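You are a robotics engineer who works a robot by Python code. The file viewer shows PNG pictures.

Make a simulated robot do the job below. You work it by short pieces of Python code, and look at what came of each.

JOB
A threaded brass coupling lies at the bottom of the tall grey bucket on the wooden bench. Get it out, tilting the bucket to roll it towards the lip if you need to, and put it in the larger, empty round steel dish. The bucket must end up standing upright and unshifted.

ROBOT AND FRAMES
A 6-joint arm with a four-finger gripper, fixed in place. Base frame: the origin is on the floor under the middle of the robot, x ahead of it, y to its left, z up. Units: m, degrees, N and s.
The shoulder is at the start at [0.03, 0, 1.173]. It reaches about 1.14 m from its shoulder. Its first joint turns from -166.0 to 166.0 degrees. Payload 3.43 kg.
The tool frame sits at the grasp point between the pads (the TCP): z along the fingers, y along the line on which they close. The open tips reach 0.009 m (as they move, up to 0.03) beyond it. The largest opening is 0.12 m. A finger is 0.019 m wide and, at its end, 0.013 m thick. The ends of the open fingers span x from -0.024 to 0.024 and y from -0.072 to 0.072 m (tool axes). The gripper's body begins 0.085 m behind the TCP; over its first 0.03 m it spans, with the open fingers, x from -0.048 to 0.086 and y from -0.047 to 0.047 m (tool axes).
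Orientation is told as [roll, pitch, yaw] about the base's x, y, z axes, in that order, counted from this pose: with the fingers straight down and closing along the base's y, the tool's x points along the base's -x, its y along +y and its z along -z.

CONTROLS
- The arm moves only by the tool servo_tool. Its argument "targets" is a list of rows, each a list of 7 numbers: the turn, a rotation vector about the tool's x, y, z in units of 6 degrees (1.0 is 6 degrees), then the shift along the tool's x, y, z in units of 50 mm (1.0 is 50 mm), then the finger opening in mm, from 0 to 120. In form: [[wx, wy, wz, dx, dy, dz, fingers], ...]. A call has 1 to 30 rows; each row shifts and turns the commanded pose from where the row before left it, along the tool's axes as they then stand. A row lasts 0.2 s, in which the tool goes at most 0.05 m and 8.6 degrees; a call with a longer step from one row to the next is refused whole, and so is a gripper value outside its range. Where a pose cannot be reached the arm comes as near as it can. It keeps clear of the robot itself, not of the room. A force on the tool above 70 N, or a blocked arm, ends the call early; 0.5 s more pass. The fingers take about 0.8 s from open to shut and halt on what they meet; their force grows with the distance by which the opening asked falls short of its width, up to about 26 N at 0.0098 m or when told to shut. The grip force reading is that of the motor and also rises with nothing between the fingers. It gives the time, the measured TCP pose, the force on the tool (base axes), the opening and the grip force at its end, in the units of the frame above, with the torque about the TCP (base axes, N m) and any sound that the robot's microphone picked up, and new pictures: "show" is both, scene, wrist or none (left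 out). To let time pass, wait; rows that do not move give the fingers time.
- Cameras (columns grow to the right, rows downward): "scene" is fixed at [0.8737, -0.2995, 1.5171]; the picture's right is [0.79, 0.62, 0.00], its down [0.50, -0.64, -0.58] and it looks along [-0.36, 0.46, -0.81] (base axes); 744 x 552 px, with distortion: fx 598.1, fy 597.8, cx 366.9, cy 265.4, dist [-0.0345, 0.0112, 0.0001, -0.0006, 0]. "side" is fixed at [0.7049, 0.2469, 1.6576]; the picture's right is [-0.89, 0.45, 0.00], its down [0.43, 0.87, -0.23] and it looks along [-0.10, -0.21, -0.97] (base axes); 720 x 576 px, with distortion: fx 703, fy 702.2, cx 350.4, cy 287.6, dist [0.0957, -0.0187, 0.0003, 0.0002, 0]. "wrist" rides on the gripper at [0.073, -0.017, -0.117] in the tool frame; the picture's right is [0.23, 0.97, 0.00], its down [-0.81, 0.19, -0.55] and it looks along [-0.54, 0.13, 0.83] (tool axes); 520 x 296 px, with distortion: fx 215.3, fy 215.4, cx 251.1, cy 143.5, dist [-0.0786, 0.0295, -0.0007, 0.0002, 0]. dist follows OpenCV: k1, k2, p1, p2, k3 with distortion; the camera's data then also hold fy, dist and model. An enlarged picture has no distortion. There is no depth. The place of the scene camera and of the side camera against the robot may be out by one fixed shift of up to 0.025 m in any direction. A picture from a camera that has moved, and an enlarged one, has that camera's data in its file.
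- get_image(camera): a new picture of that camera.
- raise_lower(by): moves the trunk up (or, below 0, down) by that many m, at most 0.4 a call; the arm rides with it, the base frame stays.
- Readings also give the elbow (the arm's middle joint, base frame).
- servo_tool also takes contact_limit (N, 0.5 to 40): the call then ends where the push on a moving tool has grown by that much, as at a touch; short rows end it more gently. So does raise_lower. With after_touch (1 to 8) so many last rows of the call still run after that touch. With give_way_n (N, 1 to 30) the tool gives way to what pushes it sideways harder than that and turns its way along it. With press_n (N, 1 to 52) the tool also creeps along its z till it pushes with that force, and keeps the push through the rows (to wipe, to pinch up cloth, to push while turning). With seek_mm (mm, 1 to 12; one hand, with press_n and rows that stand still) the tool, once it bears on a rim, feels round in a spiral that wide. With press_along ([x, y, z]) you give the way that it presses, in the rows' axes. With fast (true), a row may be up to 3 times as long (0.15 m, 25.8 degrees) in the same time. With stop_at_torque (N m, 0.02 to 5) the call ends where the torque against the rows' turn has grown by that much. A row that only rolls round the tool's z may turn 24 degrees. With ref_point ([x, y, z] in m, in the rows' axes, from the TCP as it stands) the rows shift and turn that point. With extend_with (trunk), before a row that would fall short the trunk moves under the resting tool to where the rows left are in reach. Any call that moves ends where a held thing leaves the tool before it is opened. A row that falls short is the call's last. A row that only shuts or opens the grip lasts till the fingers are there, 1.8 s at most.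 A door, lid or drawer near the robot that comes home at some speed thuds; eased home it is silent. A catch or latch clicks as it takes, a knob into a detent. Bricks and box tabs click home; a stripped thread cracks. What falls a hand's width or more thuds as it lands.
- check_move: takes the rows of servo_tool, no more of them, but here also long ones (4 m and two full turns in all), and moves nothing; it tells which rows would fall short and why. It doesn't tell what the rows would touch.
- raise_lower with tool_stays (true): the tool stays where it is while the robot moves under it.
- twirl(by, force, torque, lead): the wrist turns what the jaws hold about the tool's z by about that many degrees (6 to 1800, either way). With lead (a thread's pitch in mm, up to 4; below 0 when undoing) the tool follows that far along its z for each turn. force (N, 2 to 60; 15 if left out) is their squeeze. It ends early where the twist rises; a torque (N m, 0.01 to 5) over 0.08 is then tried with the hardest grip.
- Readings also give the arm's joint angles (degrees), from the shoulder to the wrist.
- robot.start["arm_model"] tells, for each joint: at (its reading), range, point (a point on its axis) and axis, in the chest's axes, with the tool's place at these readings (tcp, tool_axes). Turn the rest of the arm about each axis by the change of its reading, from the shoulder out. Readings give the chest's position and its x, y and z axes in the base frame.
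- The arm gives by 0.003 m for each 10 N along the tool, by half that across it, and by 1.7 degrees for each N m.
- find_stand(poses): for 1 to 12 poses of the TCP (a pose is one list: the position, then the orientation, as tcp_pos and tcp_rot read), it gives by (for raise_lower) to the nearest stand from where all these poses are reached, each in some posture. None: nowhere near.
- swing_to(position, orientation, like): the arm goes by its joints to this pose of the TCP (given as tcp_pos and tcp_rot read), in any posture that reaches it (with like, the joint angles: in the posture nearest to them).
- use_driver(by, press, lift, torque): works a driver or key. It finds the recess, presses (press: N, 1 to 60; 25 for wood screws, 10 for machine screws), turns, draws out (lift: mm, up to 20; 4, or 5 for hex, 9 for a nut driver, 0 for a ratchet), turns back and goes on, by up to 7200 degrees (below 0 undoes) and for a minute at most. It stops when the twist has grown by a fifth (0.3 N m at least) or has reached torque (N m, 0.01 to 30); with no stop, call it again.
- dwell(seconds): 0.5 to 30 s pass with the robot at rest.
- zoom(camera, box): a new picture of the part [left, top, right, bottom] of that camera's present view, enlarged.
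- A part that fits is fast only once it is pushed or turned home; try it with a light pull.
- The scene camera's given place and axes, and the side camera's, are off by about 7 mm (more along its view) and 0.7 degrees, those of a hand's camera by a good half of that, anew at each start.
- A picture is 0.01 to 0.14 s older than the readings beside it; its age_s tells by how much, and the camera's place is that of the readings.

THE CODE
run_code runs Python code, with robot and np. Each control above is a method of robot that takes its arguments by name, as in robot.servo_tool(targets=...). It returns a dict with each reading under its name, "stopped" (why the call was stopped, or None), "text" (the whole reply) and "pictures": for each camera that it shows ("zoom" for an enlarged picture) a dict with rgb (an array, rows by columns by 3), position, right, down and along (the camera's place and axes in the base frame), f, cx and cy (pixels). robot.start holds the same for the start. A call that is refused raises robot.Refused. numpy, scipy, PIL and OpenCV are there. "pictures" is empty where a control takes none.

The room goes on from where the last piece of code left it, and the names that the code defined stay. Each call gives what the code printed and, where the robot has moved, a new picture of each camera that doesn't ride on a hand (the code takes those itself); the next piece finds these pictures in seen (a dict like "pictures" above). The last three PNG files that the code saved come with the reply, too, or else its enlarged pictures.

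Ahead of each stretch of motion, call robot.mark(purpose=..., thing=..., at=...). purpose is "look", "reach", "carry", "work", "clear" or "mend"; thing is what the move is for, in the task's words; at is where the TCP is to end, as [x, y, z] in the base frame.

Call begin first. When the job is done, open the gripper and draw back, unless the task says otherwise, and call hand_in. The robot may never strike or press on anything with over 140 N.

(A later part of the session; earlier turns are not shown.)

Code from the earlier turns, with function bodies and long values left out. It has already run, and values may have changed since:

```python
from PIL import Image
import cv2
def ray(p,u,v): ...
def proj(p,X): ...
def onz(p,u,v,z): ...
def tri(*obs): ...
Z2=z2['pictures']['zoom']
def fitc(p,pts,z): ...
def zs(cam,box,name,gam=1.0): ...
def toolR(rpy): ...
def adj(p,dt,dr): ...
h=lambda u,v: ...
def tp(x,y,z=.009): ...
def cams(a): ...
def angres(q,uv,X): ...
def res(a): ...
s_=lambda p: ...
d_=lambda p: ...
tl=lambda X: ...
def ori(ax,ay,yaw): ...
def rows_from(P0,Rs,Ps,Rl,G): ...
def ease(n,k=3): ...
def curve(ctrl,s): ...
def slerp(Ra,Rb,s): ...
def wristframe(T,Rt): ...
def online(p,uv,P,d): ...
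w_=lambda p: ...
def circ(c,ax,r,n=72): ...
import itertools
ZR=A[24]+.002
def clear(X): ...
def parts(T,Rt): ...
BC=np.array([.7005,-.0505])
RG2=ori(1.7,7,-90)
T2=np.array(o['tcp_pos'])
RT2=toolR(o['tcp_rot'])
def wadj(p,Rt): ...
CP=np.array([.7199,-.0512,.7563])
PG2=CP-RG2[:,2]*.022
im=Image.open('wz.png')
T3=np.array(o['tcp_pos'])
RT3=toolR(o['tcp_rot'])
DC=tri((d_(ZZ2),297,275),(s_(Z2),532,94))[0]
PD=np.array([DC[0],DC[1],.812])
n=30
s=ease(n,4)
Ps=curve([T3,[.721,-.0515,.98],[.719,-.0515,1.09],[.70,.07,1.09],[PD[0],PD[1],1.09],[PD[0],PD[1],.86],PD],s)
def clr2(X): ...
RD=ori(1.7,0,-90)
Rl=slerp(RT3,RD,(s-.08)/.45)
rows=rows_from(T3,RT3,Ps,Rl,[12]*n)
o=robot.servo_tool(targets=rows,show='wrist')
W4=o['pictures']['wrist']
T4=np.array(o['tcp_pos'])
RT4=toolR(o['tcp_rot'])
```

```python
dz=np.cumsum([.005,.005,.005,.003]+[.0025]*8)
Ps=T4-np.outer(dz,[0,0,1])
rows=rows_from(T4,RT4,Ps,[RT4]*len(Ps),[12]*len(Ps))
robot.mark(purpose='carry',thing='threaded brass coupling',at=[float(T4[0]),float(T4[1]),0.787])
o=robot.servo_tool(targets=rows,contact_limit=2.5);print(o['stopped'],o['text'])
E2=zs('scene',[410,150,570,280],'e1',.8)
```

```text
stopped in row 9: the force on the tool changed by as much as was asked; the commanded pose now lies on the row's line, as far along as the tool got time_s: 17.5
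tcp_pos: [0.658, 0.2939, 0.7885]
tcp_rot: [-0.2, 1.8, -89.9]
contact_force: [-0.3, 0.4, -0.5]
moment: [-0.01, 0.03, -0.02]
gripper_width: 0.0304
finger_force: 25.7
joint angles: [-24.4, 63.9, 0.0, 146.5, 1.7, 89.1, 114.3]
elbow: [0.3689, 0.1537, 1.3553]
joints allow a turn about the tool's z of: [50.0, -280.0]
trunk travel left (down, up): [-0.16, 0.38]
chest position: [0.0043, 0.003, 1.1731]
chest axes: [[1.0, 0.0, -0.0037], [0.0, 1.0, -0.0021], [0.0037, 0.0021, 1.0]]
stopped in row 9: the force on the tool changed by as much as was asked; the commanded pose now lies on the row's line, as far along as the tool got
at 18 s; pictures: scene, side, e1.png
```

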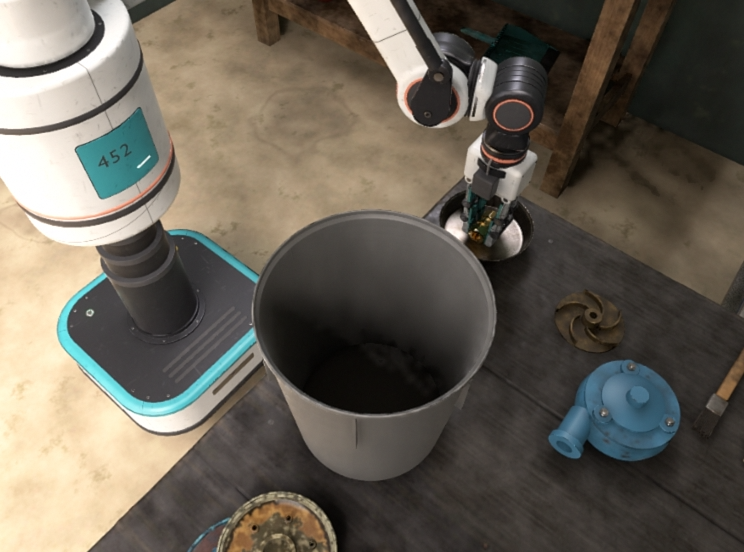

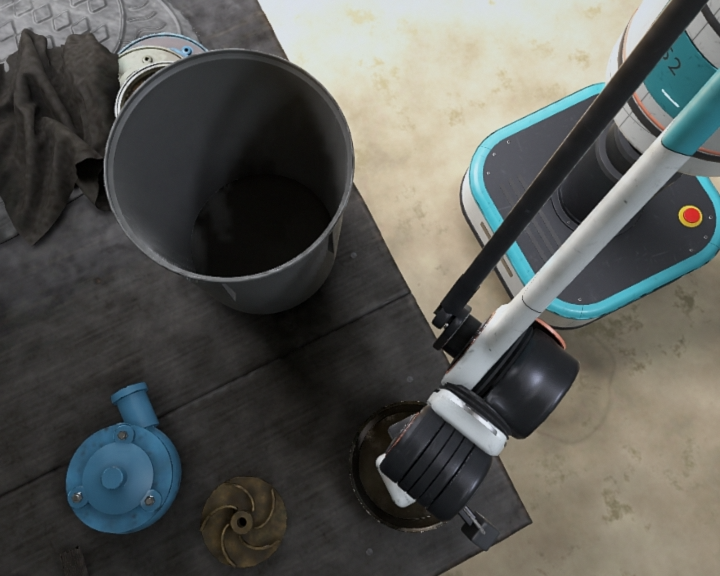

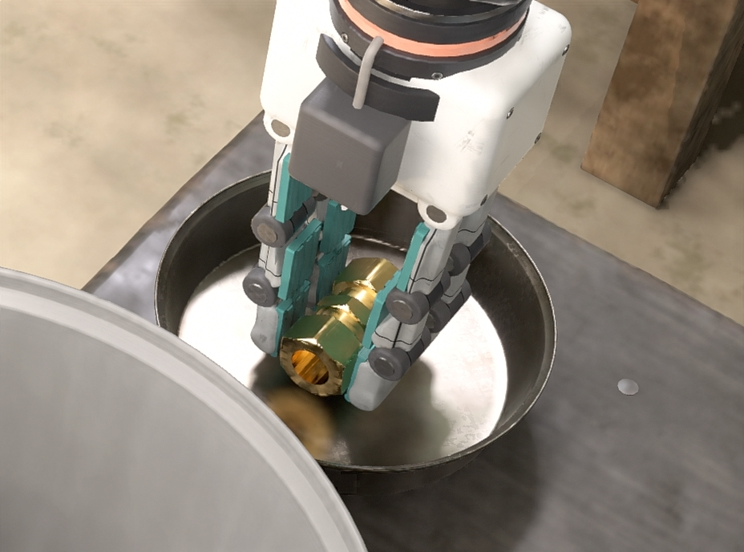

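```python
T5=np.array(o['tcp_pos']);RT5=toolR(o['tcp_rot'])
PE=T5+[0,0,.16]
s=np.r_[0,0,ease(7)];Ps=curve([T5,PE],s)
rows=rows_from(T5,RT5,Ps,[RT5]*len(s),[40]+[58]*(len(s)-1))
robot.mark(purpose='clear',thing='threaded brass coupling',at=[float(x) for x in PE])
o=robot.servo_tool(targets=rows,show='wrist');print(o['stopped'],o['text'])
E3=zs('scene',[410,150,570,280],'e1',.8)
Z1e=zs('side',[80,20,400,330],'z1e');Z2e=robot.zoom(camera='scene',box=[220,180,560,500])['pictures']['zoom']
g=lambda p:cv2.cvtColor(p['rgb'],cv2.COLOR_RGB2GRAY)
Image.fromarray(np.dstack([g(Z2),g(Z2e),g(Z2e)])).save('cmp.png')
```

```text
None time_s: 20.3
tcp_pos: [0.6577, 0.2921, 0.9489]
tcp_rot: [-0.2, 1.7, -89.9]
contact_force: [0.4, -0.3, 0.0]
moment: [-0.06, 0.0, 0.03]
gripper_width: 0.0575
finger_force: 0.1
joint angles: [-24.4, 47.0, 0.0, 132.8, 1.6, 89.3, 114.3]
elbow: [0.3053, 0.1249, 1.4554]
joints allow a turn about the tool's z of: [50.0, -280.0]
trunk travel left (down, up): [-0.16, 0.38]
chest position: [0.0035, 0.0022, 1.1724]
chest axes: [[1.0, 0.0, -0.0033], [0.0, 1.0, -0.0019], [0.0033, 0.0019, 1.0]]
at 20 s; pictures: scene, side, e1.png, z1e.png, cmp.png
```

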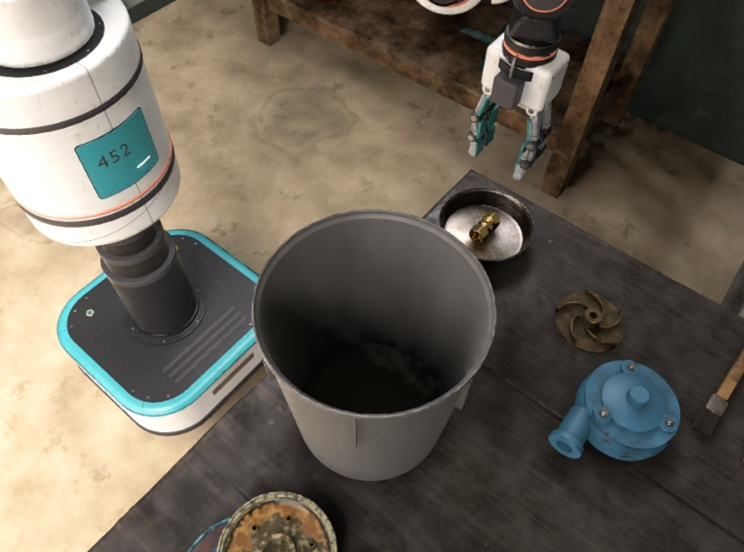

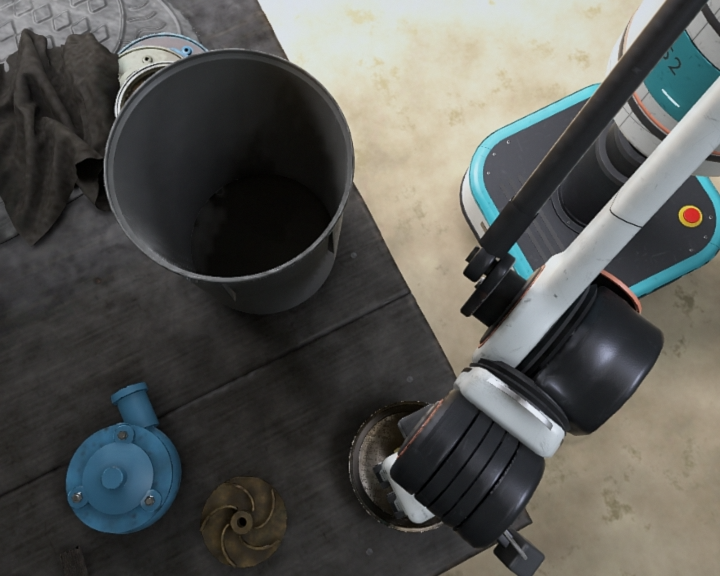

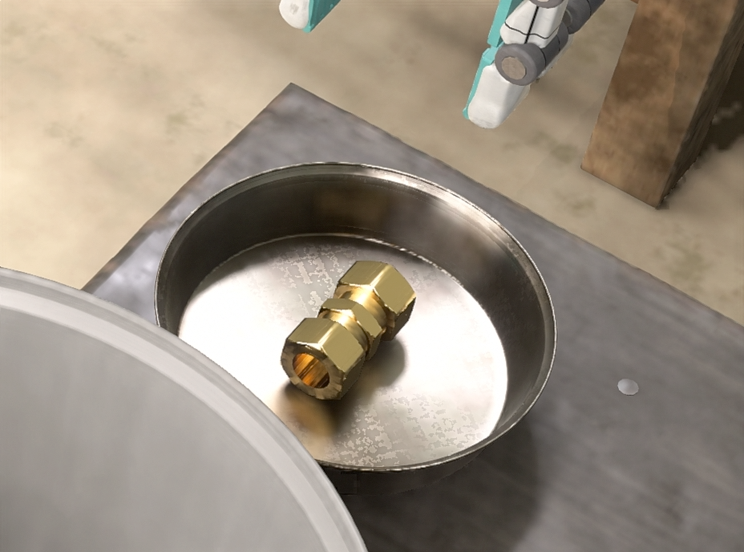

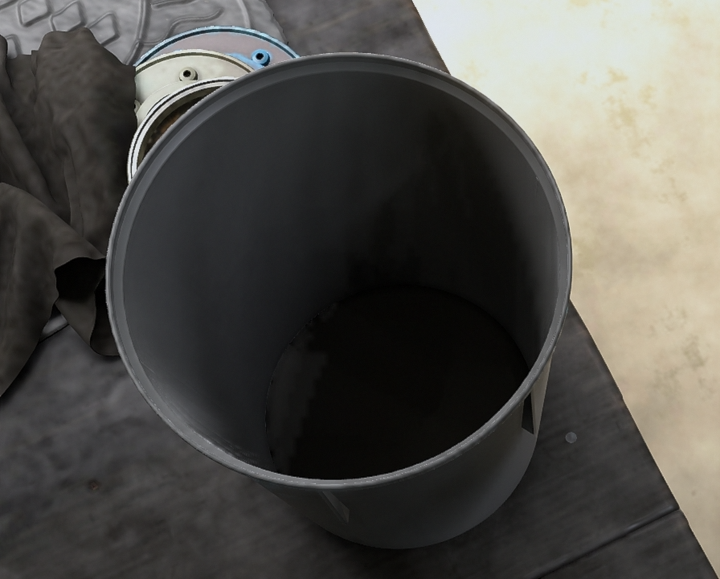

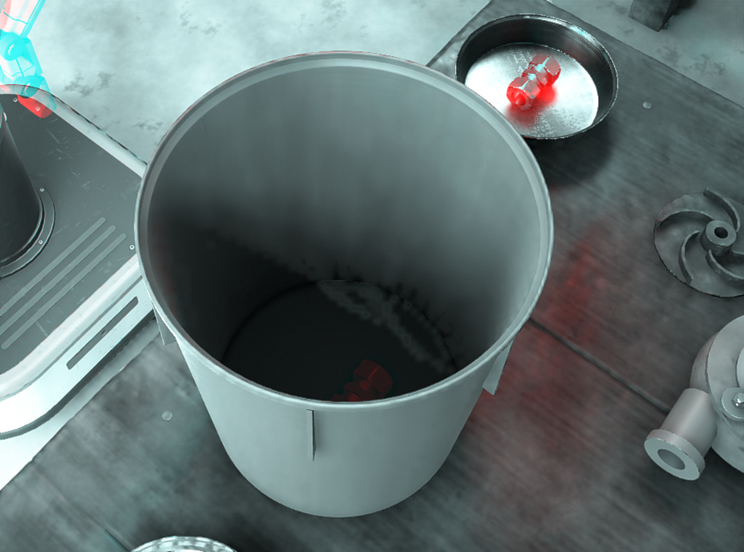

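Request:
hand_in()

```text
Handed in.
```

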